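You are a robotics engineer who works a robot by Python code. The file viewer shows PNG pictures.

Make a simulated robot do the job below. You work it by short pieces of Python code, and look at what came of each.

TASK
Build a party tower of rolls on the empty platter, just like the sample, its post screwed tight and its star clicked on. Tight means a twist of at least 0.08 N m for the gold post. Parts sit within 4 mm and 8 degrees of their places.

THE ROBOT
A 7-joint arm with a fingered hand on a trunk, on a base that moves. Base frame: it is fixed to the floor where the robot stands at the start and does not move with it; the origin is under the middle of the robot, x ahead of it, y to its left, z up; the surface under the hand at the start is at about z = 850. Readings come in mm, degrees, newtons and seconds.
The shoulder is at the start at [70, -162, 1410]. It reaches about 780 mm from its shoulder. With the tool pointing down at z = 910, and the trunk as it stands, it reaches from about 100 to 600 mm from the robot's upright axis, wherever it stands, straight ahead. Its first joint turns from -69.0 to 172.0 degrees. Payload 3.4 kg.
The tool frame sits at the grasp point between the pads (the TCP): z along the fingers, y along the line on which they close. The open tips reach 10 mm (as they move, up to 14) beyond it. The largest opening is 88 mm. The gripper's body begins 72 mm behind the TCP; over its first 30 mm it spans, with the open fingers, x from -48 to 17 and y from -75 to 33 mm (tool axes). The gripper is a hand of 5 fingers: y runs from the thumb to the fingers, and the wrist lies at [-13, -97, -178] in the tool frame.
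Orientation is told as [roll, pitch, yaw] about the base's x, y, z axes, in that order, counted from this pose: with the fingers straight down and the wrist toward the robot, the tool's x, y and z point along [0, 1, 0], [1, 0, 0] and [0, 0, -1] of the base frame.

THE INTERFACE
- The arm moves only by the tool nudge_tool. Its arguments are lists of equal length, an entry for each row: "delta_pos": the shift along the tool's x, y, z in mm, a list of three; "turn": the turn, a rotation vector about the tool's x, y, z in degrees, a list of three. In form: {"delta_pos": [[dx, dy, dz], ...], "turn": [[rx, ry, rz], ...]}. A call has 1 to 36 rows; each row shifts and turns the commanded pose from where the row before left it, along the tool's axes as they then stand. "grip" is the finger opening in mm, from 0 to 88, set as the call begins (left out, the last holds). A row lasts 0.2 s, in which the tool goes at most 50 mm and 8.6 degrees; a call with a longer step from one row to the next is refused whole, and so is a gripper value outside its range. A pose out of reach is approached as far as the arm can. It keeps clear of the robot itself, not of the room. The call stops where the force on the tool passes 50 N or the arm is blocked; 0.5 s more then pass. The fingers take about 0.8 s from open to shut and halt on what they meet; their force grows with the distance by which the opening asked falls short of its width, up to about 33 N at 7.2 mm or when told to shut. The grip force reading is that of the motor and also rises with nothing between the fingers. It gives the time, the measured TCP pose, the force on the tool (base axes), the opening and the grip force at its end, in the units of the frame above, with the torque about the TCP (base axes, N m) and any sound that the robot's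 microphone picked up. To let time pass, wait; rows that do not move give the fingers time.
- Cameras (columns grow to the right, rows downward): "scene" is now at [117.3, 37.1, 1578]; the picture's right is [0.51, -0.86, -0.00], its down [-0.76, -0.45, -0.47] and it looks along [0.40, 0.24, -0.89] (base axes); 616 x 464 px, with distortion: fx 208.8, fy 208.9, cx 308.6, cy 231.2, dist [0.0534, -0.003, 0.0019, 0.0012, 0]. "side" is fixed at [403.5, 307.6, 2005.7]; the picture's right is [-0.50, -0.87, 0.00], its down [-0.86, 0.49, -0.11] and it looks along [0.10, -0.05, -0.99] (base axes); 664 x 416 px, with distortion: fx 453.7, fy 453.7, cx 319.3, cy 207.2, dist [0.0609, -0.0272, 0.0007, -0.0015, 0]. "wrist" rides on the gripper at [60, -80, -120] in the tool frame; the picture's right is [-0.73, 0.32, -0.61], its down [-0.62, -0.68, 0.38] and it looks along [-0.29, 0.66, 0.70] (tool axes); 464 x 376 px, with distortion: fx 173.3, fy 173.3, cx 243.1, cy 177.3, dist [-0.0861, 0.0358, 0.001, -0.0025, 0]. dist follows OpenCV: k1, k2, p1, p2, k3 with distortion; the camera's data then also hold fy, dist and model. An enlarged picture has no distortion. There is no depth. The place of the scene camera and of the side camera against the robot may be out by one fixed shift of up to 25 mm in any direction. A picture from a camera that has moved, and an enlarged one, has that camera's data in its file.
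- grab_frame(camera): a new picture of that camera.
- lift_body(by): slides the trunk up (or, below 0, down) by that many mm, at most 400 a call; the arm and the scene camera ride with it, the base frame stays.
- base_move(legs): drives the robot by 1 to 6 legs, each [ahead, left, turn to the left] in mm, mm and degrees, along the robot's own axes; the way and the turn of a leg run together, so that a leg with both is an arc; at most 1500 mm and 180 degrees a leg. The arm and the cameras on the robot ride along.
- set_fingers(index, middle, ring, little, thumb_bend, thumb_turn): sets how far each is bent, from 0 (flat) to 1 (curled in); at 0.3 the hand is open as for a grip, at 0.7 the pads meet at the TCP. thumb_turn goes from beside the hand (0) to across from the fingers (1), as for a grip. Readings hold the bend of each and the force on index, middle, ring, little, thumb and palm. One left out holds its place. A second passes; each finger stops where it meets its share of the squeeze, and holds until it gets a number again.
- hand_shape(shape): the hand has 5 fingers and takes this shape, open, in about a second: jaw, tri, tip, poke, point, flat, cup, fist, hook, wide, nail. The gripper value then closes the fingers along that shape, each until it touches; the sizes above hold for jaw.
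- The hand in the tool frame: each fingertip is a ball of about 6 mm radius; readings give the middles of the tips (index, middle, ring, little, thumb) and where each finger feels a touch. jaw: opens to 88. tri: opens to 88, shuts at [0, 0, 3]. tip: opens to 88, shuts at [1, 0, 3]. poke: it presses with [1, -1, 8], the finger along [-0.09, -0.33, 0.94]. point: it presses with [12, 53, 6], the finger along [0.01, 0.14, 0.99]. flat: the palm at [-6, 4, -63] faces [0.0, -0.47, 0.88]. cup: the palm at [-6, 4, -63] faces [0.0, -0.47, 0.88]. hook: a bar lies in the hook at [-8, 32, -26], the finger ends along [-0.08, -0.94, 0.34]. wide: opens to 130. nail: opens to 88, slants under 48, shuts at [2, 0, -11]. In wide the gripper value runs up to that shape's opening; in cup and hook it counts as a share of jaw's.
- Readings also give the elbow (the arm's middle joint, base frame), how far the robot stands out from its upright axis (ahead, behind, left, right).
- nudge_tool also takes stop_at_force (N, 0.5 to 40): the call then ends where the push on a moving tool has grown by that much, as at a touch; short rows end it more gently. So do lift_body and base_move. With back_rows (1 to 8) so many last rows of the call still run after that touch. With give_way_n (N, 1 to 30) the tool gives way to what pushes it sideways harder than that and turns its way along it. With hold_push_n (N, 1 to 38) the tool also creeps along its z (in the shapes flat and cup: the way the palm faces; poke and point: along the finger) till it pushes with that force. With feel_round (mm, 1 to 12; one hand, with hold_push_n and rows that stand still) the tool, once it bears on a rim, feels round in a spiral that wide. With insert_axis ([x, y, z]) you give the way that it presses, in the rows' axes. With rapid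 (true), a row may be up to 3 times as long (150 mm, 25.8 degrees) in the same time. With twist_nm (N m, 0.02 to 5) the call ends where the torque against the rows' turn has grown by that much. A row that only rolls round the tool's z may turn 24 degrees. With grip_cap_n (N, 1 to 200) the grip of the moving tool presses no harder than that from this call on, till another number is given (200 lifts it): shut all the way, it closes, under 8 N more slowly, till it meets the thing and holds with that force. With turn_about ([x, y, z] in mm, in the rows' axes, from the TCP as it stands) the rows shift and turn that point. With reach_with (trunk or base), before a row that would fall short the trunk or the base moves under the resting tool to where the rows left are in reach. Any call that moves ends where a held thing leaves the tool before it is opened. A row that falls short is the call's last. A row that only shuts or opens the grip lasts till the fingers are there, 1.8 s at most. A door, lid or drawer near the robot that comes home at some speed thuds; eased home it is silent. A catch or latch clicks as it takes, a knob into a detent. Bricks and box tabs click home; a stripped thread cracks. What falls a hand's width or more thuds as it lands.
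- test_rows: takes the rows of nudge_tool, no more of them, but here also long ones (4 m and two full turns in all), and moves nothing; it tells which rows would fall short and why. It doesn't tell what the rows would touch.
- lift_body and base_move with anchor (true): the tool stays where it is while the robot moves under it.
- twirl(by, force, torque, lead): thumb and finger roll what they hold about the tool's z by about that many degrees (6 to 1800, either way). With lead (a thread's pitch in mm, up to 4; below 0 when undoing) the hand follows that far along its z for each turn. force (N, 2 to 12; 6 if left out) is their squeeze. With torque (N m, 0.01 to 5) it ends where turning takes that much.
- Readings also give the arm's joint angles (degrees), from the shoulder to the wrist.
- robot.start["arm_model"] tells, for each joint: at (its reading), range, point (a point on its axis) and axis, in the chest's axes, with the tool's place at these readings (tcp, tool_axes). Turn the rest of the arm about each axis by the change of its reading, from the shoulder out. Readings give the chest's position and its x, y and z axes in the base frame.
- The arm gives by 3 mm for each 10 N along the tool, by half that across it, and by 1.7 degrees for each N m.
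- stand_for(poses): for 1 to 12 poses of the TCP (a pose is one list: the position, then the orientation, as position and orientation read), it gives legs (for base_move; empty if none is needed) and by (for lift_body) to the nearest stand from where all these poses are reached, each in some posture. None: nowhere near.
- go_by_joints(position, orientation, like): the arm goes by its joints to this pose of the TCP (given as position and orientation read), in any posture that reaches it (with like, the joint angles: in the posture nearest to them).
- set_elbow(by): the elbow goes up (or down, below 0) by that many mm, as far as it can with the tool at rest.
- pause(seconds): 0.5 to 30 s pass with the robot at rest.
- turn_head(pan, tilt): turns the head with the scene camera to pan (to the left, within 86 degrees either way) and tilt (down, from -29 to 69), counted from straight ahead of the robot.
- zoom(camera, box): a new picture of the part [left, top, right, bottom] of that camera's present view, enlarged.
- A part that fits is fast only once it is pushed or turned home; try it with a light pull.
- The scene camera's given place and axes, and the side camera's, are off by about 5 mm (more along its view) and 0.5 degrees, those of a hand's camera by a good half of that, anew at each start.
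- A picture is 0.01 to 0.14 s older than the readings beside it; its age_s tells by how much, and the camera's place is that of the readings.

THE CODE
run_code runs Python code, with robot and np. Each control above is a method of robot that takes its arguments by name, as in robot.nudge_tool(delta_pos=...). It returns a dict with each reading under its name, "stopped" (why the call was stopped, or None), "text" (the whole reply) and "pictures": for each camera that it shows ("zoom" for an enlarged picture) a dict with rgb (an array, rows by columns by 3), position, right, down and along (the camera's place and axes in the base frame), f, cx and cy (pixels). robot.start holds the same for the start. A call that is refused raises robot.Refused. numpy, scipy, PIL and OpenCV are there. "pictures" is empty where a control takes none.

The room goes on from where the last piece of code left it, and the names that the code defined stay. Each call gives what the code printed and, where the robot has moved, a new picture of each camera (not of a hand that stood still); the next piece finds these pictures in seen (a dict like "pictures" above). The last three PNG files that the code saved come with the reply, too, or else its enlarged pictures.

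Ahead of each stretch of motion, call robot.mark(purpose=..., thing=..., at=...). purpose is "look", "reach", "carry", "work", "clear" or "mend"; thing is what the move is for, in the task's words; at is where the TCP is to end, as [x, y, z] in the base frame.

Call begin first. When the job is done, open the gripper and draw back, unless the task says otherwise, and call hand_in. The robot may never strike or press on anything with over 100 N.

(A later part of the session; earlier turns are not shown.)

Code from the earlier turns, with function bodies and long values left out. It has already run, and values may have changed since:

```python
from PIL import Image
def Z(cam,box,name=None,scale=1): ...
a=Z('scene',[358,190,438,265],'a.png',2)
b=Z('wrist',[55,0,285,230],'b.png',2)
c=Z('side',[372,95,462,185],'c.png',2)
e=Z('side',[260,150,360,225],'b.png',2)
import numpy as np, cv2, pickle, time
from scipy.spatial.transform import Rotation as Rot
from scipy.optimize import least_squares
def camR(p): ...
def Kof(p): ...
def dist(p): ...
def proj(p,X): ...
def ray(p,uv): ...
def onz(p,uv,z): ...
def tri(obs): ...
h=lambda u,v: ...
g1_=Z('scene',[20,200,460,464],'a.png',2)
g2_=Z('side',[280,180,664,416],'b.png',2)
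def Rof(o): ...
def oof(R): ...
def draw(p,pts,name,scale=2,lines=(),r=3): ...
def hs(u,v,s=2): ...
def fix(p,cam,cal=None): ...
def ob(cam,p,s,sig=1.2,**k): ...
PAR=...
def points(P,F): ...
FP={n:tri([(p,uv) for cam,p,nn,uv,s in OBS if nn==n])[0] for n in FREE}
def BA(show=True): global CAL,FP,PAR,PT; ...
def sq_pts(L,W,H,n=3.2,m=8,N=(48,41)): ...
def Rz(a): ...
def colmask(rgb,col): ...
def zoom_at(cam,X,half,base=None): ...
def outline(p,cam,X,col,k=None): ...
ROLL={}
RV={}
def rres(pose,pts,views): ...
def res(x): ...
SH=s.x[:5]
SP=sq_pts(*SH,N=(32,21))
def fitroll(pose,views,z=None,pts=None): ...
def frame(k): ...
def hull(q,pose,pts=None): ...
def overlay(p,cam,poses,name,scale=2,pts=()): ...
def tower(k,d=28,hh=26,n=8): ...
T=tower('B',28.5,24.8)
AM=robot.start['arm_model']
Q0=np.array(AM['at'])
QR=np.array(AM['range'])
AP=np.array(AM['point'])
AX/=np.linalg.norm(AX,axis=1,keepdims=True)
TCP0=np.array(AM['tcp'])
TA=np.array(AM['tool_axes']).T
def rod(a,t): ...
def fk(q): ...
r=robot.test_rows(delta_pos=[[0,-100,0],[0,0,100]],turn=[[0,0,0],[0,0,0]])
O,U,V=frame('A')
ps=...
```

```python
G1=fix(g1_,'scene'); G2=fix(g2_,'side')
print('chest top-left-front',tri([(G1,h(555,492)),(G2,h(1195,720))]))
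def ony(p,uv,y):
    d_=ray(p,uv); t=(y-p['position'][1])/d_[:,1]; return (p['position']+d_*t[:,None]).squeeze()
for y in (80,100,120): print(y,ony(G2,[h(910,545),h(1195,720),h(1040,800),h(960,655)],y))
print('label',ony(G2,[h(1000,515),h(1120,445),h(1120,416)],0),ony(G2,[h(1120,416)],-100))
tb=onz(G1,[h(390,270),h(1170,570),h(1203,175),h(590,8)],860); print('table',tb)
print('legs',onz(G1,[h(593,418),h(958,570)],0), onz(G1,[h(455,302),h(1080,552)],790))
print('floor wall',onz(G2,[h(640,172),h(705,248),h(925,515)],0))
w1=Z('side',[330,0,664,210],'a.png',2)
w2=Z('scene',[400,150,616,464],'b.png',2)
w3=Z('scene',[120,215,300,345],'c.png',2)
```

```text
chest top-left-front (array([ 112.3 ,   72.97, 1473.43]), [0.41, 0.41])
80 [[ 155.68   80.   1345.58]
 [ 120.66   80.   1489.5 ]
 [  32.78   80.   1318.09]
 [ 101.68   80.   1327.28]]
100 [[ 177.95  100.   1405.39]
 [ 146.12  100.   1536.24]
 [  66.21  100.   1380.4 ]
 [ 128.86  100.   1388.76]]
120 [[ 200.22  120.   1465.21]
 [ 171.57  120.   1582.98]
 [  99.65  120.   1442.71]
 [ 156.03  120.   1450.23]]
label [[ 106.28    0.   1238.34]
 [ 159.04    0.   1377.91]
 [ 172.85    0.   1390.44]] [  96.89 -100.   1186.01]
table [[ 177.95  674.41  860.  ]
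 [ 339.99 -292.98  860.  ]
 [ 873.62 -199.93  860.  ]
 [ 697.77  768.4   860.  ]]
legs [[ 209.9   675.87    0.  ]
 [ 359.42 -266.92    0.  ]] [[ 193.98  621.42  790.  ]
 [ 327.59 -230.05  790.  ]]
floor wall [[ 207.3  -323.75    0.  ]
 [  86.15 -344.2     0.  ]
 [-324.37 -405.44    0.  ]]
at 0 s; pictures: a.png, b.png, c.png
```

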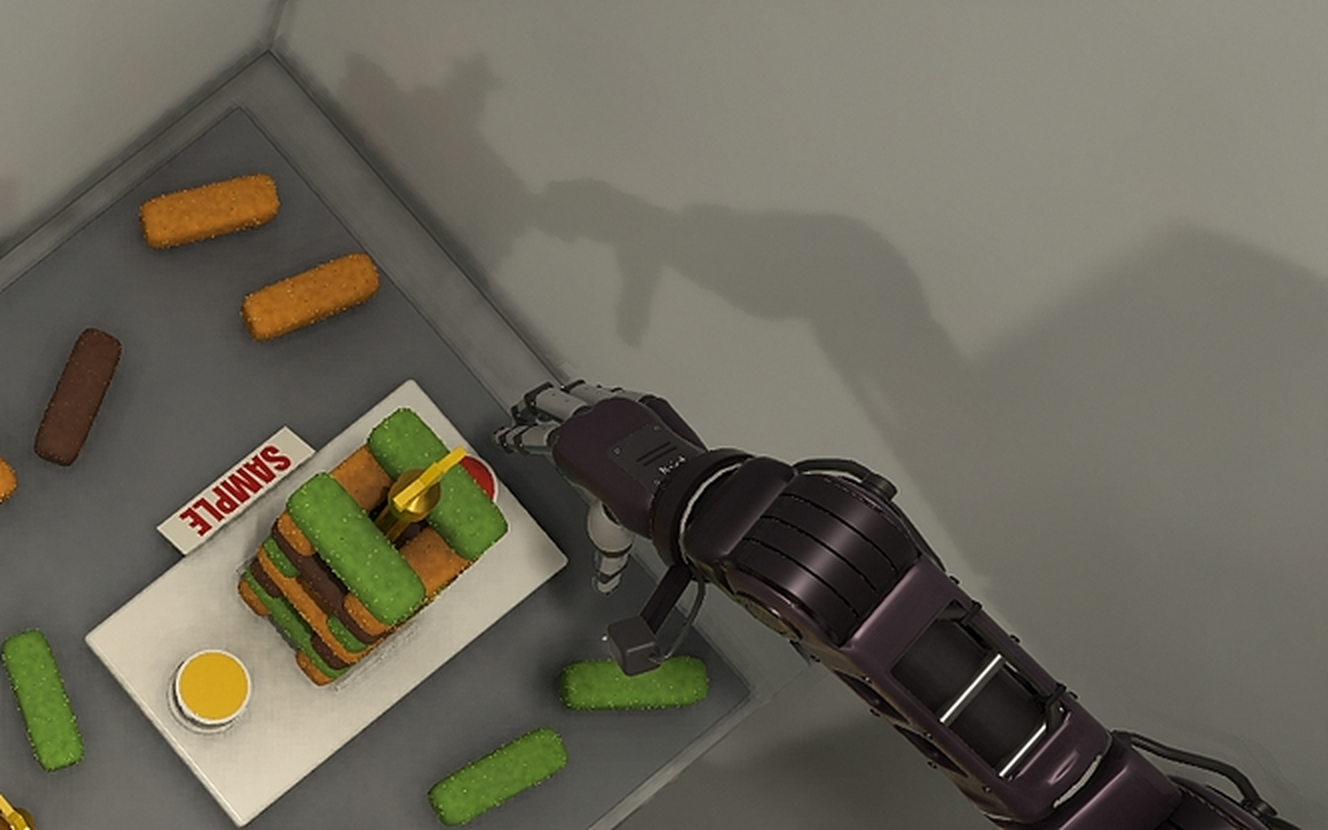

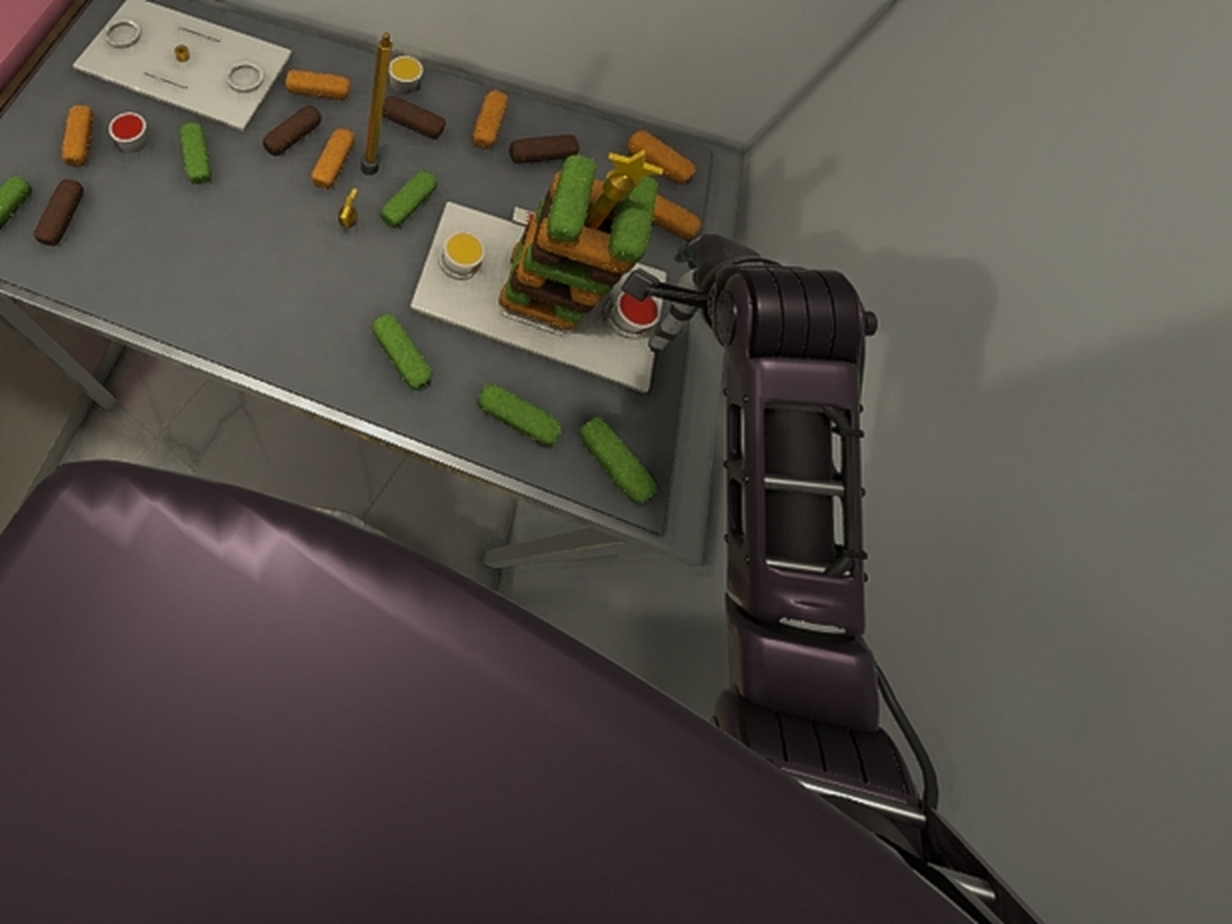

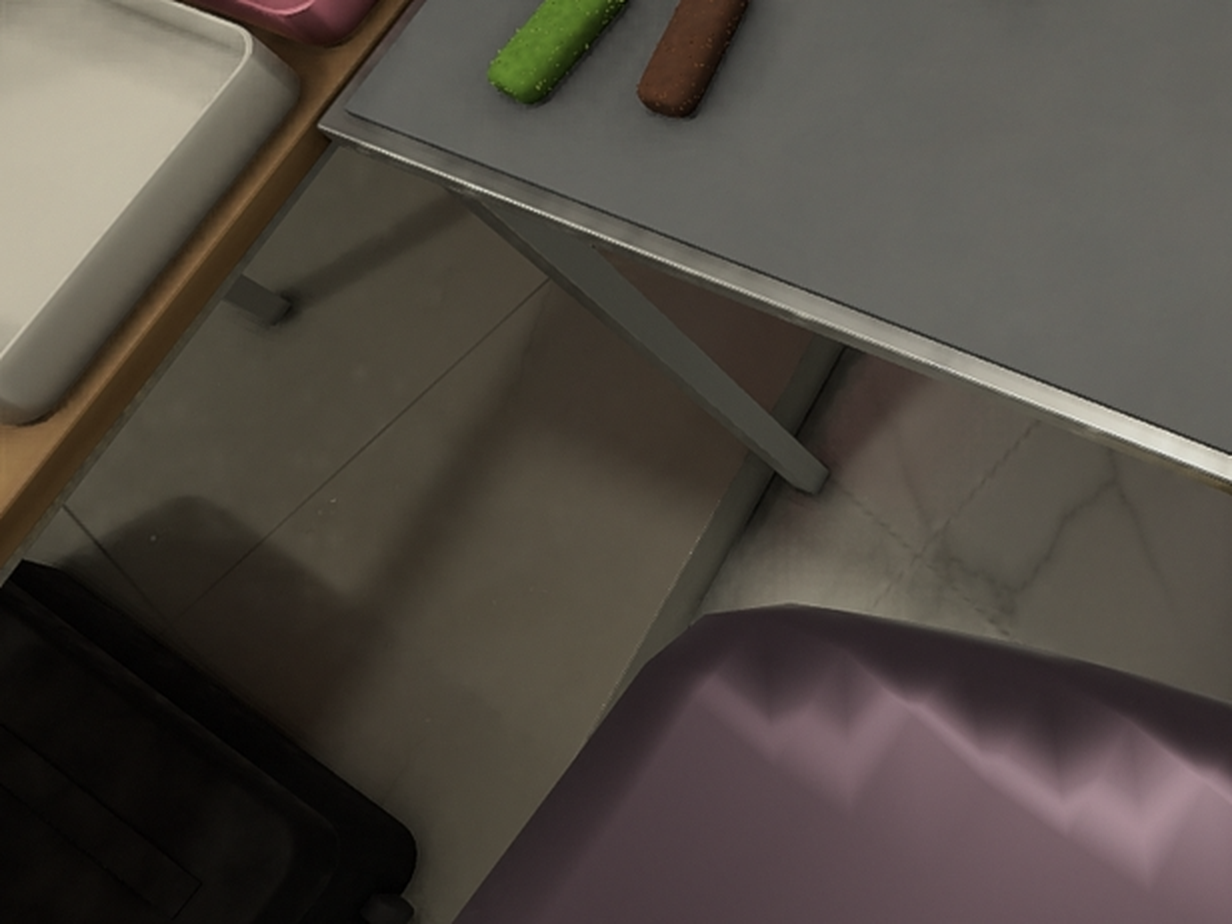

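```python
robot.mark(purpose='reach',thing='orange roll',at=[float(v) for v in ROLL['o2'][:3]])
r=robot.hand_shape(shape='tri'); print(r['text'])
ha1=Z('side',[442,90,512,175],'a.png',2)
hb1=Z('scene',[400,215,460,270],'b.png',2)
hc1=Z('wrist',[190,140,310,280],'c.png',2)
```

```text
clock: 0.9
position: [487.2, -128.3, 1023.9]
orientation: [0.2, 0.0, 0.0]
contact_force: [-0.1, 0.0, 0.6]
torque: [-0.02, -0.03, 0.0]
finger_gap: 86.1
gripper_force: 0.1
shape: tri
bend: [0.31, 0.3, 0.92, 0.92, 0.3, 0.97]
finger forces: [0.1, 0.0, 0.0, 0.1, 0.0, 0.1]
fingertips: [[6.6, 49.5, 1.8], [-6.6, 50.3, 2.8], [-20.9, -6.0, -41.8], [-31.2, -8.4, -45.7], [-0.4, -50.2, 1.5]]
joint angles: [12.8, 17.8, -21.5, 108.3, 6.4, -79.2, 25.8]
elbow: [162.8, -248.2, 1127.3]
trunk travel left (down, up): [-896.0, 43.0]
robot x, y, heading: [-1.8, 1.5, -0.1]
stands out: [551.0, 261.0, 261.0, 313.0]
chest position: [0.1, -1.9, 1410.6]
chest axes: [[1.0, 0.0, -0.0004], [0.0, 1.0, 0.0013], [0.0004, -0.0013, 1.0]]
head pan, tilt: [30.4, 62.3]
at 1 s; pictures: scene, wrist, side, a.png, b.png, c.png
```

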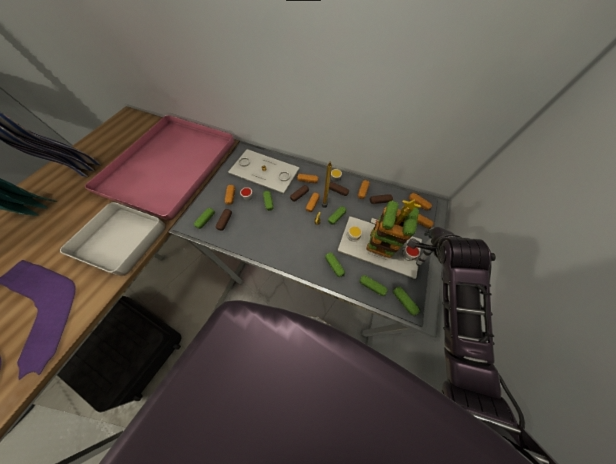

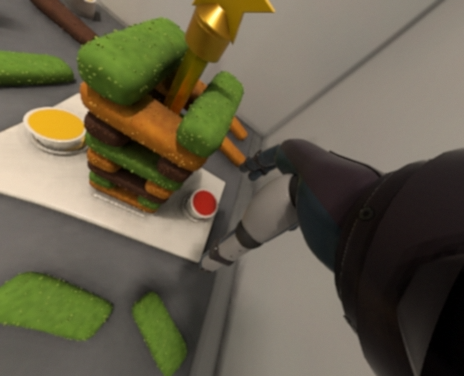

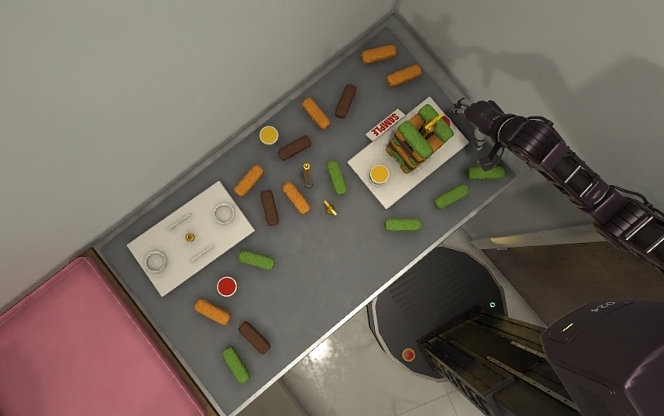

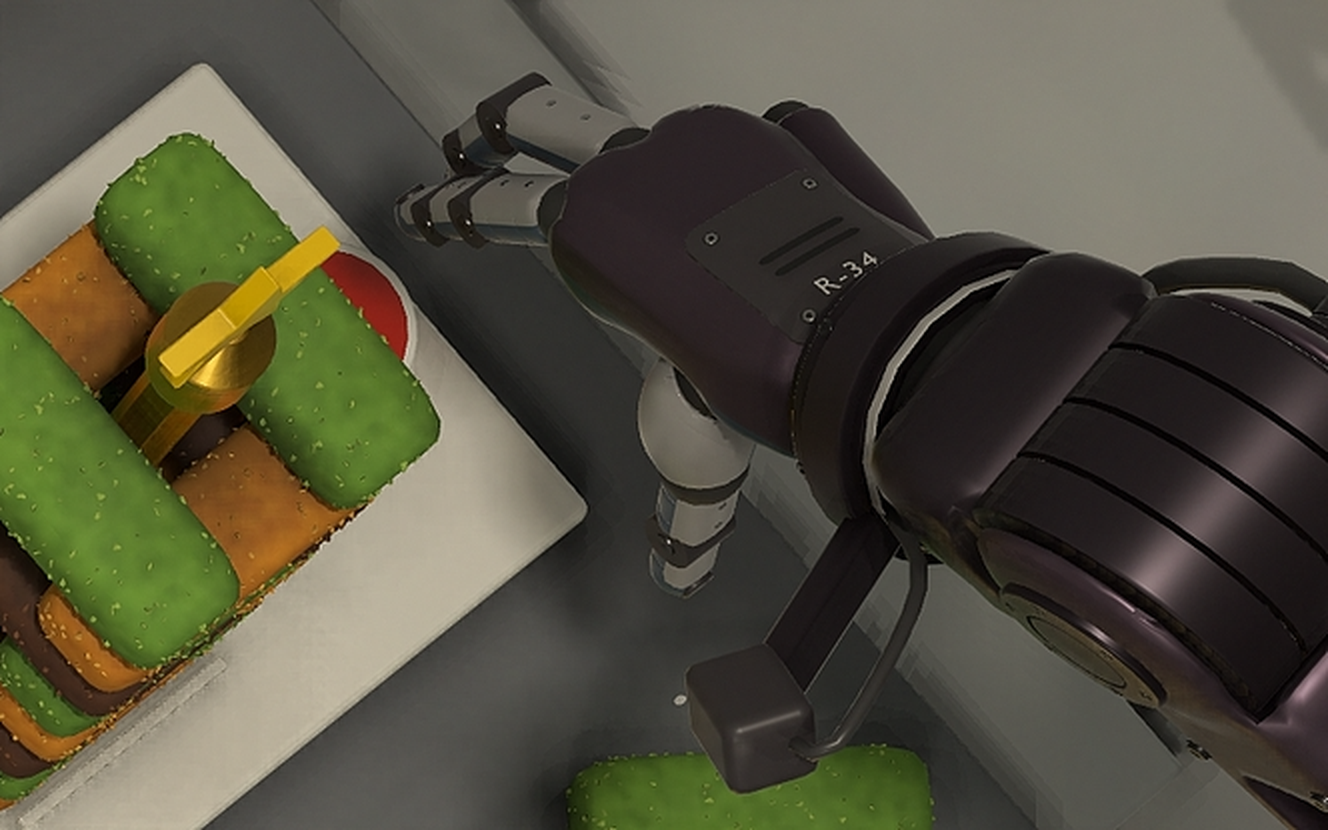

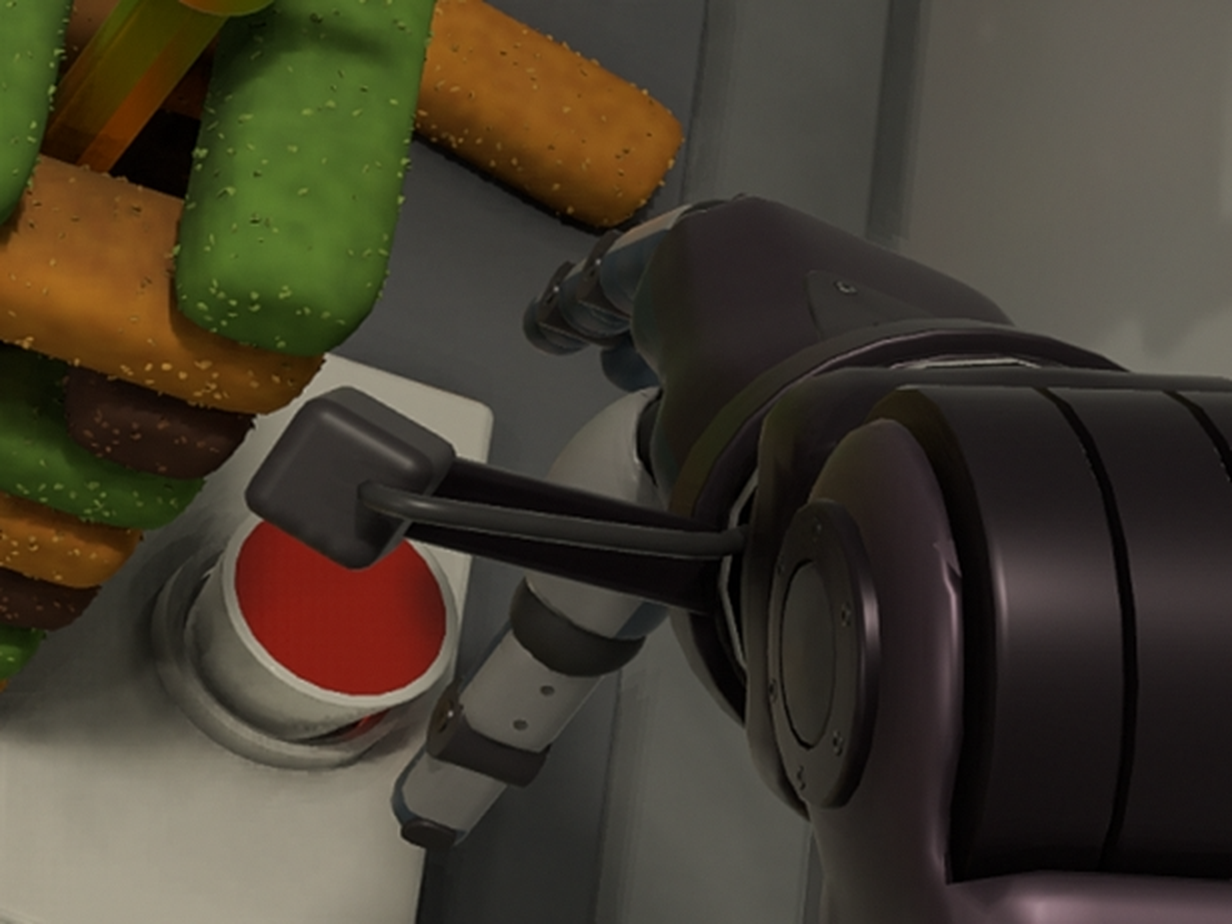

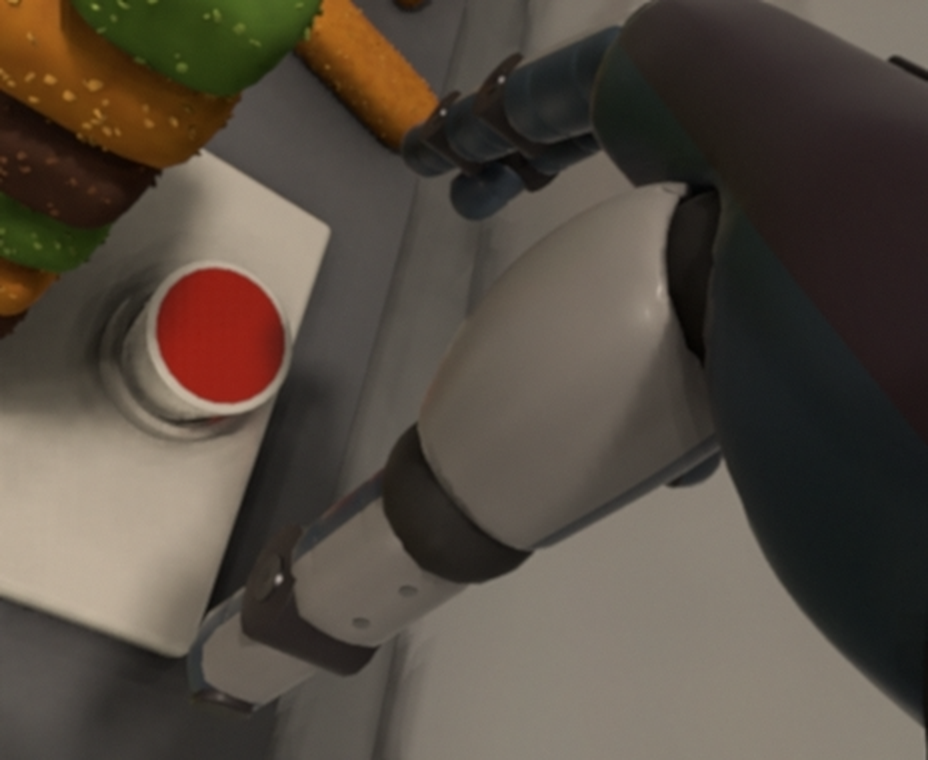

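```python
_,RT0,P0_,_=fk(np.zeros(7)); T0_=fk(np.zeros(7))[0]
SHO=np.array([69.5,-160,0.]); E0=P0_[3]-SHO; E0[1]=0; F0=P0_[5]-P0_[3]; F0[1]=0
WT=RT0.T@(P0_[5]-T0_); print(WT)
PSI=np.radians(np.arange(-20,121,4.))
def ik(pc,Rc,psi=PSI):
    W=pc+Rc@WT; d_=W-SHO; L=np.linalg.norm(d_); l1=np.linalg.norm(E0); l2=np.linalg.norm(F0)
    cs=(L*L-l1*l1-l2*l2)/(2*l1*l2)
    if abs(cs)>1: return None
    off=np.arctan2(E0[0],-E0[2])-np.arctan2(F0[0],-F0[2]); q4=np.arccos(cs)+off
    R4=rod(np.array([0,-1.,0]),q4); w0=E0+R4@F0; n=d_/L; n0=w0/np.linalg.norm(w0)
    e0=E0-n0*(E0@n0); e0/=np.linalg.norm(e0); B0=np.c_[n0,e0,np.cross(n0,e0)]
    dn=np.array([0,0,-1.]); ref=dn+np.array([-.25,0,0]); a_=ref-n*(ref@n); a_/=np.linalg.norm(a_); b_=np.cross(a_,n)
    if np.cross(np.array([0,0,-1.]),np.array([1.,0,0]))[1]>0: b_=-b_
    e=np.cos(psi)[:,None]*a_+np.sin(psi)[:,None]*b_
    B=np.stack([np.tile(n,(len(psi),1)),e,np.cross(n,e)],2); R3=B@B0.T
    q123=-Rot.from_matrix(R3).as_euler('YXZ',degrees=True)
    Rw=np.transpose(R3@R4,(0,2,1))@Rc@RT0.T
    q567=-Rot.from_matrix(Rw).as_euler('ZYZ',degrees=True)
    q=np.c_[q123,np.full(len(psi),np.degrees(q4)),q567]
    return q,SHO+R3@E0,W
def margin(q): return np.minimum(q-QR[:,0],QR[:,1]-q)
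import warnings; warnings.filterwarnings('ignore')
q,El,W=ik(TCP0,TA); k=np.argmin(np.abs(q-Q0).sum(1)); print(np.degrees(PSI[k]),q[k],El[k],Q0)
TH=np.radians(9.5); UU=np.array([np.cos(TH),np.sin(TH),0]); VV=np.array([-np.sin(TH),np.cos(TH),0])
ZT=862.
def hand_spheres(g=50):
    t=g/2+6; S=[(-13,-97,-178,50),(-13,-64,-134,41),(-15,-42,-108,32),(-2,-15,-86,20),(-28,-15,-86,20),(-15,-10,-88,24),(-2,-50,-92,22),
       (5,16,-70,14),(-12,18,-72,15),(-32,14,-70,15),(-24,12,-42,12),(-35,6,-46,11),(-24,-6,-42,8),
       (64,-88,-130,22),(40,-80,-132,12),(22,-75,-134,14)]
    for x in (7.5,-7.5): S+=[(x*1.3,t*.5+18,-48,9),(x*1.15,t*.8+11,-25,8),(x,t+2,-10,7),(x*.88,t,3,6.3)]
    S+=[(0,-t*.3-38,-62,15),(0,-t*.6-22,-38,11),(0,-t*.9-9,-16,8.5),(0,-t,2,6.5)]
    return np.array(S,float)
def sd_box(P,c_,hd,half):
    l=np.abs((P-c_)@Rz(hd))-half; return np.linalg.norm(np.maximum(l,0),axis=-1)+np.minimum(l.max(-1),0)
def sd_cyl(P,x,y,r,ztop):
    a_=np.hypot(P[...,0]-x,P[...,1]-y)-r; b_=P[...,2]-ztop; return np.hypot(np.maximum(a_,0),np.maximum(b_,0))+np.minimum(np.maximum(a_,b_),0)
WORLD=dict(rolls=set(ROLL),post=True,star=True,yel=True,red=True,layers=0,cupsA=[])
def obst(P,skip=(),W_=None):
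    W_=W_ or WORLD; D={}
    D['wallR']=P@VV+343; D['wallB']=827-P@UU
    D['table']=sd_box(P,558*UU+146*VV+[0,0,ZT-25],9.5,np.array([273,2000,25]))
    OB=frame('B')[0]; OA,UA,VA=frame('A'); VB=frame('B')[2]
    D['sample']=sd_box(P,OB+[0,0,99],PAR['Bh'],np.array([45,45,99])); D['sstar']=sd_box(P,OB+[0,0,235],PAR['Bh'],np.array([12,23,41]))
    D['scups']=np.minimum(*[sd_cyl(P,*(OB+s_*100.5*VB)[:2],22,OB[2]+34) for s_ in(1,-1)])
    if W_['post']: D['post']=sd_cyl(P,PAR['px'],PAR['py'],8.5,PAR['pz'])
    if W_['star']: D['star']=sd_cyl(P,*FP['star'][:2],22,FP['star'][2])
    for n in('yel','red'):
        if W_[n]: D[n]=sd_cyl(P,*FP[n][:2],22,FP[n][2]+2)
    for s_ in W_['cupsA']: D['cupA%d'%s_]=sd_cyl(P,*(OA+s_*100.5*VA)[:2],22,OA[2]+34)
    if W_['layers']: hh=W_['layers']*12.4; D['tower']=sd_box(P,OA+[0,0,hh],PAR['Ah'],np.array([45,45,hh]))
    for n in W_['rolls']: D[n]=sd_box(P,ROLL[n][:3],ROLL[n][3],np.array([40,11,8]))-5
    return {k:v for k,v in D.items() if k not in skip}
def handclear(p,R,skip=(),g=50,W_=None):
    S=hand_spheres(g); P=S[:,:3]@R.T+p; D=obst(P,skip,W_); out=[]
    for k,v in D.items():
        v=v-S[:,3]
        if k=='table': v=np.where(S[:,2]>-30,99,v)
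        out.append((round(float(v.min()),1),k,int(v.argmin())))
    return sorted(out)
def armeval(p,R,stand,skip=(),W_=None,psi=PSI):
    x,y,hd,z=stand; Rb=Rz(hd); o=np.array([x,y,z]); s_=ik(Rb.T@(p-o),Rb.T@R,psi)
    if s_ is None: return None
    q,El,W=s_; t=np.linspace(0,1,7)[None,:,None]
    Ua=SHO+(El[:,None]-SHO)*t[:,2:]; Fa=El[:,None]+(W-El[:,None])*t
    C=np.concatenate([Ua,Fa],1); rad=np.r_[[50]*5,48,44,42,42,42,44,48]
    selfc=np.minimum(sd_box(C,np.array([40,0,-20]),0,np.array([115,80,90])),sd_box(C,np.array([-110,0,-500]),0,np.array([90,125,500])))-rad+8
    Cw=C@Rb.T+o; W2=dict(W_ or WORLD); W2['rolls']=(); D=obst(Cw,skip,W2); ks=list(D); M=np.stack([(D[k]-rad).min(1) for k in ks],1)
    mg=margin(q); 
    return dict(q=q,jm=mg.min(1),jw=mg.argmin(1),cl=M.min(1),cw=[ks[i] for i in M.argmin(1)],sc=selfc.min(1),El=El@Rb.T+o)
def Rg(yaw,tilt=0,pitch=0): return Rof([0,0,yaw])@Rot.from_euler('yx',[tilt,pitch],degrees=True).as_matrix()
for n in ROLL:
    for yaw in ((ROLL[n][3]+90+90)%360-90,(ROLL[n][3]-90+90)%360-90):
        if yaw>170: yaw-=360
        if yaw<-130: continue
        print(n,round(yaw),[(t_,)+handclear(ROLL[n][:3],Rg(yaw,t_),(n,))[0] for t_ in(-30,-15,0,15,30)])
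```

```text
[ -12.58  -96.94 -177.82]
28.0 [ 13.35  18.95 -22.8  108.28   6.95 -79.13  27.22] [ 163.44 -249.74 -281.46] [ 12.84  17.74 -21.53 108.29   6.32 -79.32  25.79]
o1 164 [(-30, -53.7, 'wallR', 13), (-15, -52.3, 'wallB', 0), (0, -72.1, 'wallB', 0), (15, -91.5, 'wallB', 0), (30, -109.3, 'wallB', 0)]
o1 -16 [(-30, 18.1, 'wallB', 16), (-15, 19.7, 'o2', 26), (0, 18.6, 'o2', 26), (15, 17.8, 'o2', 26), (30, 15.3, 'wallR', 0)]
o2 -7 [(-30, -5.7, 'sample', 0), (-15, -14.7, 'sample', 0), (0, 12.6, 'sample', 0), (15, 17.3, 'o1', 18), (30, -16.6, 'wallR', 0)]
o3 99 [(-30, 8.6, 'b1', 26), (-15, 12.3, 'b1', 26), (0, 16.0, 'b1', 26), (15, -16.2, 'wallB', 0), (30, -57.8, 'wallB', 0)]
o3 -81 [(-30, -51.8, 'wallB', 13), (-15, -26.9, 'wallB', 13), (0, 4.6, 'wallB', 13), (15, 8.2, 'b1', 21), (30, -17.1, 'post', 0)]
o4 21 [(-30, -2.5, 'b3', 26), (-15, -1.8, 'b3', 26), (0, -0.4, 'b3', 26), (15, -20.1, 'post', 0), (30, -34.8, 'post', 0)]
o5 97 [(-30, 4.6, 'post', 27), (-15, -14.4, 'post', 2), (0, -34.6, 'post', 2), (15, -19.6, 'post', 24), (30, -10.0, 'post', 25)]
o5 -83 [(-30, -3.4, 'post', 20), (-15, -4.8, 'post', 17), (0, -4.6, 'post', 17), (15, -1.2, 'post', 17), (30, -0.1, 'star', 9)]
o6 123 [(-30, 4.1, 'red', 26), (-15, 3.9, 'red', 26), (0, 4.2, 'red', 26), (15, 5.0, 'red', 26), (30, 6.1, 'red', 26)]
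o6 -57 [(-30, 7.2, 'red', 21), (-15, 6.1, 'red', 21), (0, 6.0, 'red', 21), (15, 6.6, 'red', 17), (30, 6.0, 'red', 17)]
g1 -102 [(-30, -1.8, 'post', 1), (-15, -33.9, 'post', 1), (0, -26.4, 'post', 1), (15, -11.4, 'post', 14), (30, -6.2, 'post', 13)]
g1 78 [(-30, 7.2, 'star', 16), (-15, 9.3, 'sample', 0), (0, -7.1, 'sample', 0), (15, -3.3, 'sample', 0), (30, 19.8, 'post', 17)]
g2 151 [(-30, 10.4, 'sample', 0), (-15, -17.0, 'sample', 0), (0, -14.8, 'sample', 0), (15, 15.7, 'sample', 13), (30, 18.1, 'sample', 13)]
g2 -29 [(-30, 35.2, 'table', 25), (-15, 39.0, 'table', 25), (0, 40.3, 'table', 25), (15, 35.7, 'table', 10), (30, 24.7, 'table', 11)]
g3 -2 [(-30, 35.3, 'table', 25), (-15, 39.1, 'table', 25), (0, 33.9, 'g4', 11), (15, 19.6, 'g4', 11), (30, 6.2, 'g4', 11)]
g4 153 [(-30, -63.0, 'wallR', 13), (-15, -43.0, 'wallR', 13), (0, -17.8, 'wallR', 13), (15, 11.0, 'wallR', 13), (30, -3.4, 'sample', 0)]
g4 -27 [(-30, 24.1, 'g3', 25), (-15, 33.5, 'g3', 25), (0, 38.0, 'g3', 26), (15, 35.6, 'table', 10), (30, 24.5, 'table', 11)]
g5 134 [(-30, 33.5, 'red', 23), (-15, 32.1, 'red', 21), (0, 27.3, 'red', 21), (15, 23.4, 'red', 21), (30, 19.8, 'red', 20)]
g5 -46 [(-30, 15.9, 'red', 25), (-15, 22.8, 'red', 25), (0, 30.0, 'red', 25), (15, 35.1, 'table', 10), (30, 24.1, 'table', 11)]
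g6 93 [(-30, 15.8, 'b4', 26), (-15, 15.3, 'b4', 26), (0, 14.5, 'b4', 26), (15, 13.4, 'b4', 26), (30, 12.1, 'b4', 26)]
g6 -87 [(-30, 12.0, 'b4', 17), (-15, 15.1, 'b4', 17), (0, 16.9, 'b4', 18), (15, 17.7, 'b4', 18), (30, 18.6, 'b4', 18)]
b1 38 [(-30, -10.5, 'sample', 0), (-15, 6.3, 'sample', 0), (0, 28.4, 'sample', 0), (15, 35.5, 'table', 10), (30, 24.5, 'table', 11)]
b2 0 [(-30, -1.2, 'yel', 17), (-15, -39.6, 'post', 0), (0, -30.9, 'post', 0), (15, -14.7, 'post', 13), (30, -5.0, 'post', 13)]
b3 -106 [(-30, 6.0, 'o5', 17), (-15, 10.2, 'o5', 17), (0, 12.0, 'o5', 18), (15, 13.3, 'o5', 18), (30, 14.5, 'o5', 19)]
b3 74 [(-30, 13.6, 'o5', 26), (-15, 12.5, 'o5', 26), (0, -30.8, 'post', 0), (15, -34.4, 'post', 0), (30, 4.9, 'post', 13)]
b4 106 [(-30, 13.7, 'g6', 22), (-15, 12.9, 'g6', 22), (0, 12.0, 'g6', 22), (15, 11.0, 'g6', 21), (30, 7.5, 'g6', 21)]
b4 -74 [(-30, 7.4, 'g6', 26), (-15, 8.7, 'g6', 26), (0, 9.8, 'g6', 26), (15, 10.5, 'g6', 26), (30, 11.0, 'g6', 26)]
at 1 s; pictures: none, as the robot has not moved
```

```python
def grasp(n,yaw,tilt=0,off=0,dz=2.5):
    R=Rg(yaw,tilt); xa=Rof([0,0,yaw])[:,0]
    return ROLL[n][:3]+xa*off+[0,0,dz],R
def gclear(n,yaw,tilt,off,W_=None,g=44):
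    p,R=grasp(n,yaw,tilt,off); c1=handclear(p,R,(n,),g,W_)[0]
    S=hand_spheres(g)[:16]; own=(sd_box(S[:,:3]@R.T+p,ROLL[n][:3],ROLL[n][3],np.array([40,11,8]))-5-S[:,3]).min()
    return c1 if c1[0]<own+6 else (round(own+6,1),'own',0)
def yaws(n):
    return [y for y in (ROLL[n][3]-270,ROLL[n][3]-90,ROLL[n][3]+90) if -115<y<150]
Wn=dict(WORLD,rolls=set(),yel=False,red=False)
for n in ['o2','o3','o4','o5','g1','b1','b2','b3']:
    for yaw in yaws(n):
        print(n,round(yaw))
        for off in (-20,-10,0,10,20):
            print('   off',off,[(t_,)+gclear(n,yaw,t_,off,Wn)[:2] for t_ in(-45,-35,-25,-15,0,10,20)])
```

```text
f -20 [(-45, np.float64(27.8), 'own'), (-35, np.float64(31.7), 'own'), (-25, np.float64(31.7), 'own'), (-15, np.float64(30.3), 'own'), (0, 2.8, 'post'), (10, -24.2, 'post'), (20, -36.8, 'post')]
   off -10 [(-45, np.float64(27.9), 'own'), (-35, np.float64(31.7), 'own'), (-25, np.float64(31.7), 'own'), (-15, np.float64(30.3), 'own'), (0, 12.3, 'post'), (10, -16.0, 'post'), (20, -35.8, 'post')]
   off 0 [(-45, np.float64(29.8), 'own'), (-35, np.float64(31.7), 'own'), (-25, np.float64(31.7), 'own'), (-15, np.float64(30.3), 'own'), (0, 21.8, 'post'), (10, -7.1, 'post'), (20, -30.9, 'post')]
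   off 10 [(-45, np.float64(30.2), 'own'), (-35, np.float64(31.7), 'own'), (-25, np.float64(31.7), 'own'), (-15, np.float64(30.3), 'own'), (0, np.float64(25.5), 'own'), (10, 2.1, 'post'), (20, -23.7, 'post')]
   off 20 [(-45, np.float64(30.2), 'own'), (-35, np.float64(31.7), 'own'), (-25, np.float64(31.7), 'own'), (-15, np.float64(30.3), 'own'), (0, np.float64(25.5), 'own'), (10, 11.6, 'post'), (20, -15.4, 'post')]
o5 -83
   off -20 [(-45, -1.5, 'post'), (-35, -2.0, 'post'), (-25, -2.0, 'post'), (-15, 0.8, 'post'), (0, 9.5, 'post'), (10, 8.0, 'star'), (20, 0.5, 'star')]
   off -10 [(-45, -2.6, 'post'), (-35, -2.7, 'post'), (-25, -2.2, 'post'), (-15, -2.3, 'post'), (0, 2.1, 'post'), (10, 6.2, 'post'), (20, 6.5, 'star')]
   off 0 [(-45, -2.7, 'post'), (-35, -1.9, 'post'), (-25, -2.3, 'post'), (-15, -2.5, 'post'), (0, -2.3, 'post'), (10, -0.6, 'post'), (20, 2.2, 'post')]
   off 10 [(-45, 0.2, 'post'), (-35, -1.8, 'post'), (-25, -2.7, 'post'), (-15, -2.3, 'post'), (0, -1.3, 'post'), (10, -2.6, 'post'), (20, -2.5, 'post')]
   off 20 [(-45, 4.2, 'post'), (-35, 3.2, 'post'), (-25, 0.9, 'post'), (-15, -1.5, 'post'), (0, -2.7, 'post'), (10, -1.9, 'post'), (20, -2.3, 'post')]
o5 97
   off -20 [(-45, -3.6, 'post'), (-35, -4.0, 'post'), (-25, -15.8, 'post'), (-15, -32.9, 'post'), (0, -22.7, 'post'), (10, -4.9, 'post'), (20, 1.6, 'post')]
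   off -10 [(-45, 1.3, 'star'), (-35, 0.2, 'post'), (-25, -5.9, 'post'), (-15, -24.1, 'post'), (0, -29.5, 'post'), (10, -14.9, 'post'), (20, -5.8, 'post')]
   off 0 [(-45, -7.5, 'star'), (-35, 3.3, 'star'), (-25, 4.0, 'post'), (-15, -14.4, 'post'), (0, -34.6, 'post'), (10, -24.0, 'post'), (20, -14.4, 'post')]
   off 10 [(-45, -9.9, 'star'), (-35, -2.4, 'star'), (-25, 6.8, 'star'), (-15, -4.5, 'post'), (0, -31.7, 'post'), (10, -28.0, 'post'), (20, -22.3, 'post')]
   off 20 [(-45, -9.9, 'star'), (-35, -3.0, 'star'), (-25, 2.7, 'star'), (-15, 5.4, 'post'), (0, -24.0, 'post'), (10, -35.2, 'post'), (20, -27.4, 'post')]
g1 -102
   off -20 [(-45, 6.2, 'post'), (-35, -11.1, 'post'), (-25, -31.5, 'post'), (-15, -39.2, 'post'), (0, -15.2, 'post'), (10, -10.6, 'post'), (20, -9.8, 'post')]
   off -10 [(-45, 12.4, 'post'), (-35, -1.3, 'post'), (-25, -22.1, 'post'), (-15, -40.8, 'post'), (0, -18.1, 'post'), (10, -12.1, 'post'), (20, -14.2, 'post')]
   off 0 [(-45, 18.3, 'post'), (-35, 8.6, 'post'), (-25, -12.5, 'post'), (-15, -33.9, 'post'), (0, -26.4, 'post'), (10, -11.8, 'post'), (20, -13.0, 'post')]
   off 10 [(-45, 22.8, 'post'), (-35, 18.5, 'post'), (-25, -2.6, 'post'), (-15, -24.7, 'post'), (0, -35.4, 'post'), (10, -19.4, 'post'), (20, -10.3, 'post')]
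   off 20 [(-45, 27.0, 'post'), (-35, 25.9, 'post'), (-25, 7.2, 'post'), (-15, -15.1, 'post'), (0, -41.4, 'post'), (10, -23.5, 'post'), (20, -11.6, 'post')]
g1 78
   off -20 [(-45, 10.2, 'star'), (-35, 20.2, 'star'), (-25, 12.8, 'sample'), (-15, 2.3, 'sample'), (0, -11.4, 'sample'), (10, -0.3, 'sample'), (20, np.float64(19.8), 'own')]
   off -10 [(-45, 3.1, 'star'), (-35, 13.1, 'star'), (-25, 16.3, 'sample'), (-15, 5.8, 'sample'), (0, -10.3, 'sample'), (10, -5.9, 'sample'), (20, 13.7, 'sample')]
   off 0 [(-45, -2.3, 'star'), (-35, 4.6, 'star'), (-25, 10.8, 'star'), (-15, 9.3, 'sample'), (0, -7.1, 'sample'), (10, -9.8, 'sample'), (20, 6.1, 'sample')]
   off 10 [(-45, -9.5, 'star'), (-35, -4.7, 'star'), (-25, 1.2, 'star'), (-15, 8.8, 'star'), (0, -3.6, 'sample'), (10, -11.4, 'sample'), (20, -0.7, 'sample')]
   off 20 [(-45, -17.2, 'star'), (-35, -13.4, 'star'), (-25, -7.9, 'star'), (-15, 0.0, 'star'), (0, -0.0, 'sample'), (10, -10.5, 'sample'), (20, -6.2, 'sample')]
b1 38
   off -20 [(-45, -6.6, 'sample'), (-35, -9.9, 'sample'), (-25, 1.5, 'sample'), (-15, 15.8, 'sample'), (0, np.float64(25.7), 'own'), (10, np.float64(22.5), 'own'), (20, np.float64(19.8), 'own')]
   off -10 [(-45, -1.6, 'sample'), (-35, -10.4, 'sample'), (-25, -3.2, 'sample'), (-15, 11.0, 'sample'), (0, np.float64(25.5), 'own'), (10, np.float64(20.7), 'own'), (20, np.float64(15.7), 'own')]
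   off 0 [(-45, 4.7, 'sample'), (-35, -8.5, 'sample'), (-25, -7.7, 'sample'), (-15, 6.3, 'sample'), (0, np.float64(25.5), 'own'), (10, np.float64(20.7), 'own'), (20, np.float64(14.8), 'own')]
   off 10 [(-45, 12.1, 'sample'), (-35, -4.5, 'sample'), (-25, -10.2, 'sample'), (-15, 1.5, 'sample'), (0, 23.7, 'sample'), (10, np.float64(20.7), 'own'), (20, np.float64(14.8), 'own')]
   off 20 [(-45, 20.1, 'sample'), (-35, 1.3, 'sample'), (-25, -10.2, 'sample'), (-15, -3.3, 'sample'), (0, 18.9, 'sample'), (10, np.float64(20.7), 'own'), (20, np.float64(14.8), 'own')]
b2 0
   off -20 [(-45, 10.8, 'post'), (-35, -4.4, 'post'), (-25, -29.6, 'post'), (-15, -57.1, 'post'), (0, -10.9, 'post'), (10, -20.5, 'post'), (20, -9.9, 'post')]
   off -10 [(-45, 19.4, 'post'), (-35, 3.1, 'post'), (-25, -19.6, 'post'), (-15, -49.5, 'post'), (0, -20.9, 'post'), (10, -12.7, 'post'), (20, -18.4, 'post')]
   off 0 [(-45, 28.4, 'post'), (-35, 11.3, 'post'), (-25, -9.6, 'post'), (-15, -39.6, 'post'), (0, -30.9, 'post'), (10, -4.2, 'post'), (20, -22.3, 'post')]
   off 10 [(-45, np.float64(30.2), 'own'), (-35, 20.0, 'post'), (-25, 0.4, 'post'), (-15, -29.6, 'post'), (0, -40.9, 'post'), (10, -10.2, 'post'), (20, -16.7, 'post')]
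   off 20 [(-45, np.float64(30.2), 'own'), (-35, 29.0, 'post'), (-25, 10.2, 'post'), (-15, -19.6, 'post'), (0, -50.9, 'post'), (10, -20.2, 'post'), (20, -7.9, 'post')]
b3 -106
   off -20 [(-45, 27.4, 'wallB'), (-35, np.float64(31.7), 'own'), (-25, np.float64(31.7), 'own'), (-15, np.float64(30.3), 'own'), (0, np.float64(25.7), 'own'), (10, np.float64(22.5), 'own'), (20, np.float64(19.8), 'own')]
   off -10 [(-45, 18.4, 'wallB'), (-35, np.float64(31.7), 'own'), (-25, np.float64(31.7), 'own'), (-15, np.float64(30.3), 'own'), (0, np.float64(25.5), 'own'), (10, np.float64(20.7), 'own'), (20, np.float64(15.7), 'own')]
   off 0 [(-45, 9.3, 'wallB'), (-35, np.float64(31.7), 'own'), (-25, np.float64(31.7), 'own'), (-15, np.float64(30.3), 'own'), (0, np.float64(25.5), 'own'), (10, np.float64(20.7), 'own'), (20, np.float64(14.8), 'own')]
   off 10 [(-45, 0.3, 'wallB'), (-35, 22.8, 'wallB'), (-25, np.float64(31.7), 'own'), (-15, np.float64(30.3), 'own'), (0, np.float64(25.5), 'own'), (10, np.float64(20.7), 'own'), (20, np.float64(14.8), 'own')]
   off 20 [(-45, -8.8, 'wallB'), (-35, 13.8, 'wallB'), (-25, 26.5, 'wallB'), (-15, np.float64(30.3), 'own'), (0, np.float64(25.5), 'own'), (10, np.float64(20.7), 'own'), (20, np.float64(14.8), 'own')]
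b3 74
   off -20 [(-45, np.float64(27.8), 'own'), (-35, np.float64(31.7), 'own'), (-25, 23.7, 'post'), (-15, -5.7, 'post'), (0, -45.3, 'post'), (10, -29.9, 'post'), (20, -1.9, 'post')]
   off -10 [(-45, np.float64(27.9), 'own'), (-35, np.float64(31.7), 'own'), (-25, np.float64(31.7), 'own'), (-15, 4.1, 'post'), (0, -39.3, 'post'), (10, -38.4, 'post'), (20, -11.6, 'post')]
   off 0 [(-45, np.float64(29.8), 'own'), (-35, np.float64(31.7), 'own'), (-25, np.float64(31.7), 'own'), (-15, 13.9, 'post'), (0, -30.8, 'post'), (10, -44.9, 'post'), (20, -21.2, 'post')]
   off 10 [(-45, np.float64(30.2), 'own'), (-35, np.float64(31.7), 'own'), (-25, np.float64(31.7), 'own'), (-15, 23.8, 'post'), (0, -21.6, 'post'), (10, -45.6, 'post'), (20, -30.4, 'post')]
   off 20 [(-45, np.float64(30.2), 'own'), (-35, np.float64(31.7), 'own'), (-25, np.float64(31.7), 'own'), (-15, np.float64(30.3), 'own'), (0, -12.0, 'post'), (10, -39.8, 'post'), (20, -38.9, 'post')]
at 1 s; pictures: none, as the robot has not moved
```

```python
_ob=obst
def obst(P,skip=(),W_=None):
    D=_ob(P,skip,W_)
    if 'star' in D:
        s_=FP['star']; D['star']=np.minimum(sd_cyl(P,s_[0],s_[1],13,s_[2]-30),sd_box(P,s_-[0,0,21],10,np.array([23,3.5,21])))
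    return D
print('star dir',onz(fix(e,'side'),[h(826,567),h(950,717)],899))
OA,UA,VA=frame('A')
G=dict(o1=(-15.7,0,0),o2=(-7.3,8,0),o3=(98.9,-10,0),o4=(20.5,-10,0),o5=(97.2,-30,8),o6=(122.9,0,0),g1=(78.4,-30,-12),g2=(-29.2,0,0),g3=(-1.5,0,0),g4=(-27.1,0,0),g5=(134.3,0,0),g6=(92.9,0,0),b1=(37.5,0,0),b2=(0.4,-38,8),b3=(74.2,-25,0),b4=(106.4,0,0))
TASK={n:grasp(n,*G[n]) for n in G}
TASK['g5b']=grasp('g5',-45.7)
for n in G: print(n,gclear(n,*G[n],Wn))
TASK['L1']=(OA+28.5*UA+[0,0,15],Rg(6.3)); TASK['L2']=(OA+28.5*VA+[0,0,40],Rg(96.3)); TASK['L7']=(OA+28.5*UA+[0,0,190],Rg(6.3)); TASK['L8']=(OA+28.5*VA+[0,0,215],Rg(96.3))
TASK['cupL']=(OA+100*VA+[0,0,25],Rg(60)); TASK['yel']=(FP['yel']-[0,0,10],Rg(80)); TASK['red']=(FP['red']-[0,0,10],Rg(70))
TASK['post']=(np.array([PAR['px'],PAR['py'],1075]),Rg(20)); TASK['postA']=(OA+[0,0,215],Rg(60))
def okpsi(ev,jm=4,cl=18,sc=0): 
    return np.zeros(len(PSI),bool) if ev is None else (ev['jm']>jm)&(ev['cl']>cl)&(ev['sc']>sc)
def st_(u,v,hd,z): p=u*UU+v*VV; return (p[0],p[1],hd,z)
res_=[]
t0=time.time()
for u in (120,170,220,260):
  for v in (200,270,335):
    for hd in (-5,10,25,40):
      for z in (1300,1360,1410):
        ok={n:int(okpsi(armeval(*TASK[n],st_(u,v,hd,z),W_=Wn))[(PSI>0.2)&(PSI<1.6)].sum()) for n in TASK}
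        res_.append((sum(v_>=3 for v_ in ok.values()),u,v,hd,z,[n for n in ok if ok[n]<3]))
print(time.time()-t0)
for r_ in sorted(res_,key=lambda r:-r[0])[:25]: print(r_)
```

```text
star dir [[516.41 213.78 899.  ]
 [473.83 206.6  899.  ]]
o1 (np.float64(25.5), 'own', 0)
o2 (np.float64(21.8), 'own', 0)
o3 (np.float64(29.0), 'own', 0)
o4 (np.float64(29.0), 'own', 0)
o5 (2.6, 'star', 24)
o6 (np.float64(25.5), 'own', 0)
g1 (20.7, 'sample', 0)
g2 (np.float64(25.5), 'own', 0)
g3 (np.float64(25.5), 'own', 0)
g4 (np.float64(25.5), 'own', 0)
g5 (np.float64(25.5), 'own', 0)
g6 (np.float64(25.5), 'own', 0)
b1 (np.float64(25.5), 'own', 0)
b2 (23.6, 'post', 1)
b3 (np.float64(31.7), 'own', 0)
b4 (np.float64(25.5), 'own', 0)
13.465264797210693
(20, 170, 270, 25, 1360, ['o1', 'o2', 'o3', 'b1', 'g5b', 'L7'])
(20, 170, 270, 40, 1410, ['o1', 'o2', 'o3', 'b1', 'g5b', 'L7'])
(20, 220, 335, 10, 1360, ['o1', 'o2', 'o3', 'b1', 'g5b', 'L7'])
(20, 220, 335, 25, 1410, ['o1', 'o2', 'o3', 'b1', 'g5b', 'L7'])
(20, 260, 335, 10, 1410, ['o1', 'o2', 'o3', 'b1', 'g5b', 'L7'])
(19, 120, 270, 40, 1360, ['o1', 'o2', 'o3', 'b1', 'g5b', 'L7', 'yel'])
(19, 120, 335, 25, 1300, ['o1', 'o2', 'o3', 'b1', 'g5b', 'L7', 'yel'])
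(19, 120, 335, 25, 1360, ['o1', 'o2', 'o3', 'b1', 'g5b', 'L7', 'yel'])
(19, 120, 335, 40, 1360, ['o1', 'o2', 'o3', 'b1', 'g5b', 'L7', 'yel'])
(19, 120, 335, 40, 1410, ['o1', 'o2', 'o3', 'b1', 'g5b', 'L7', 'yel'])
(19, 170, 335, 10, 1300, ['o1', 'o2', 'o3', 'b1', 'b2', 'g5b', 'L7'])
(19, 170, 335, 10, 1360, ['o1', 'o2', 'o3', 'b1', 'g5b', 'L7', 'yel'])
(19, 170, 335, 25, 1360, ['o1', 'o2', 'o3', 'b1', 'g5b', 'L7', 'yel'])
(19, 170, 335, 25, 1410, ['o1', 'o2', 'o3', 'b1', 'g5b', 'L7', 'yel'])
(19, 170, 335, 40, 1360, ['o1', 'o2', 'o3', 'g2', 'b1', 'g5b', 'L7'])
(19, 220, 270, 25, 1410, ['o1', 'o2', 'o3', 'b1', 'g5b', 'L7', 'post'])
(19, 220, 335, 40, 1410, ['o1', 'o2', 'o3', 'g2', 'b1', 'g5b', 'L7'])
(19, 260, 270, 25, 1410, ['o1', 'o2', 'g2', 'b1', 'g5b', 'L7', 'post'])
(19, 260, 270, 40, 1410, ['o2', 'g2', 'g3', 'b1', 'g5b', 'L7', 'post'])
(19, 260, 335, 10, 1360, ['o1', 'o2', 'g2', 'b1', 'g5b', 'L7', 'post'])
(19, 260, 335, 25, 1360, ['o1', 'o2', 'g2', 'b1', 'g5b', 'L7', 'post'])
(18, 120, 270, 25, 1300, ['o1', 'o2', 'o3', 'b1', 'b2', 'g5b', 'L7', 'yel'])
(18, 120, 335, 25, 1410, ['o1', 'o2', 'o3', 'b1', 'g5b', 'L2', 'cupL', 'yel'])
(18, 120, 335, 40, 1300, ['o1', 'o2', 'o3', 'g2', 'b1', 'g5b', 'L7', 'yel'])
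(18, 170, 200, 40, 1410, ['o1', 'o2', 'o3', 'g3', 'b1', 'g5b', 'L7', 'cupL'])
at 1 s; pictures: none, as the robot has not moved
```

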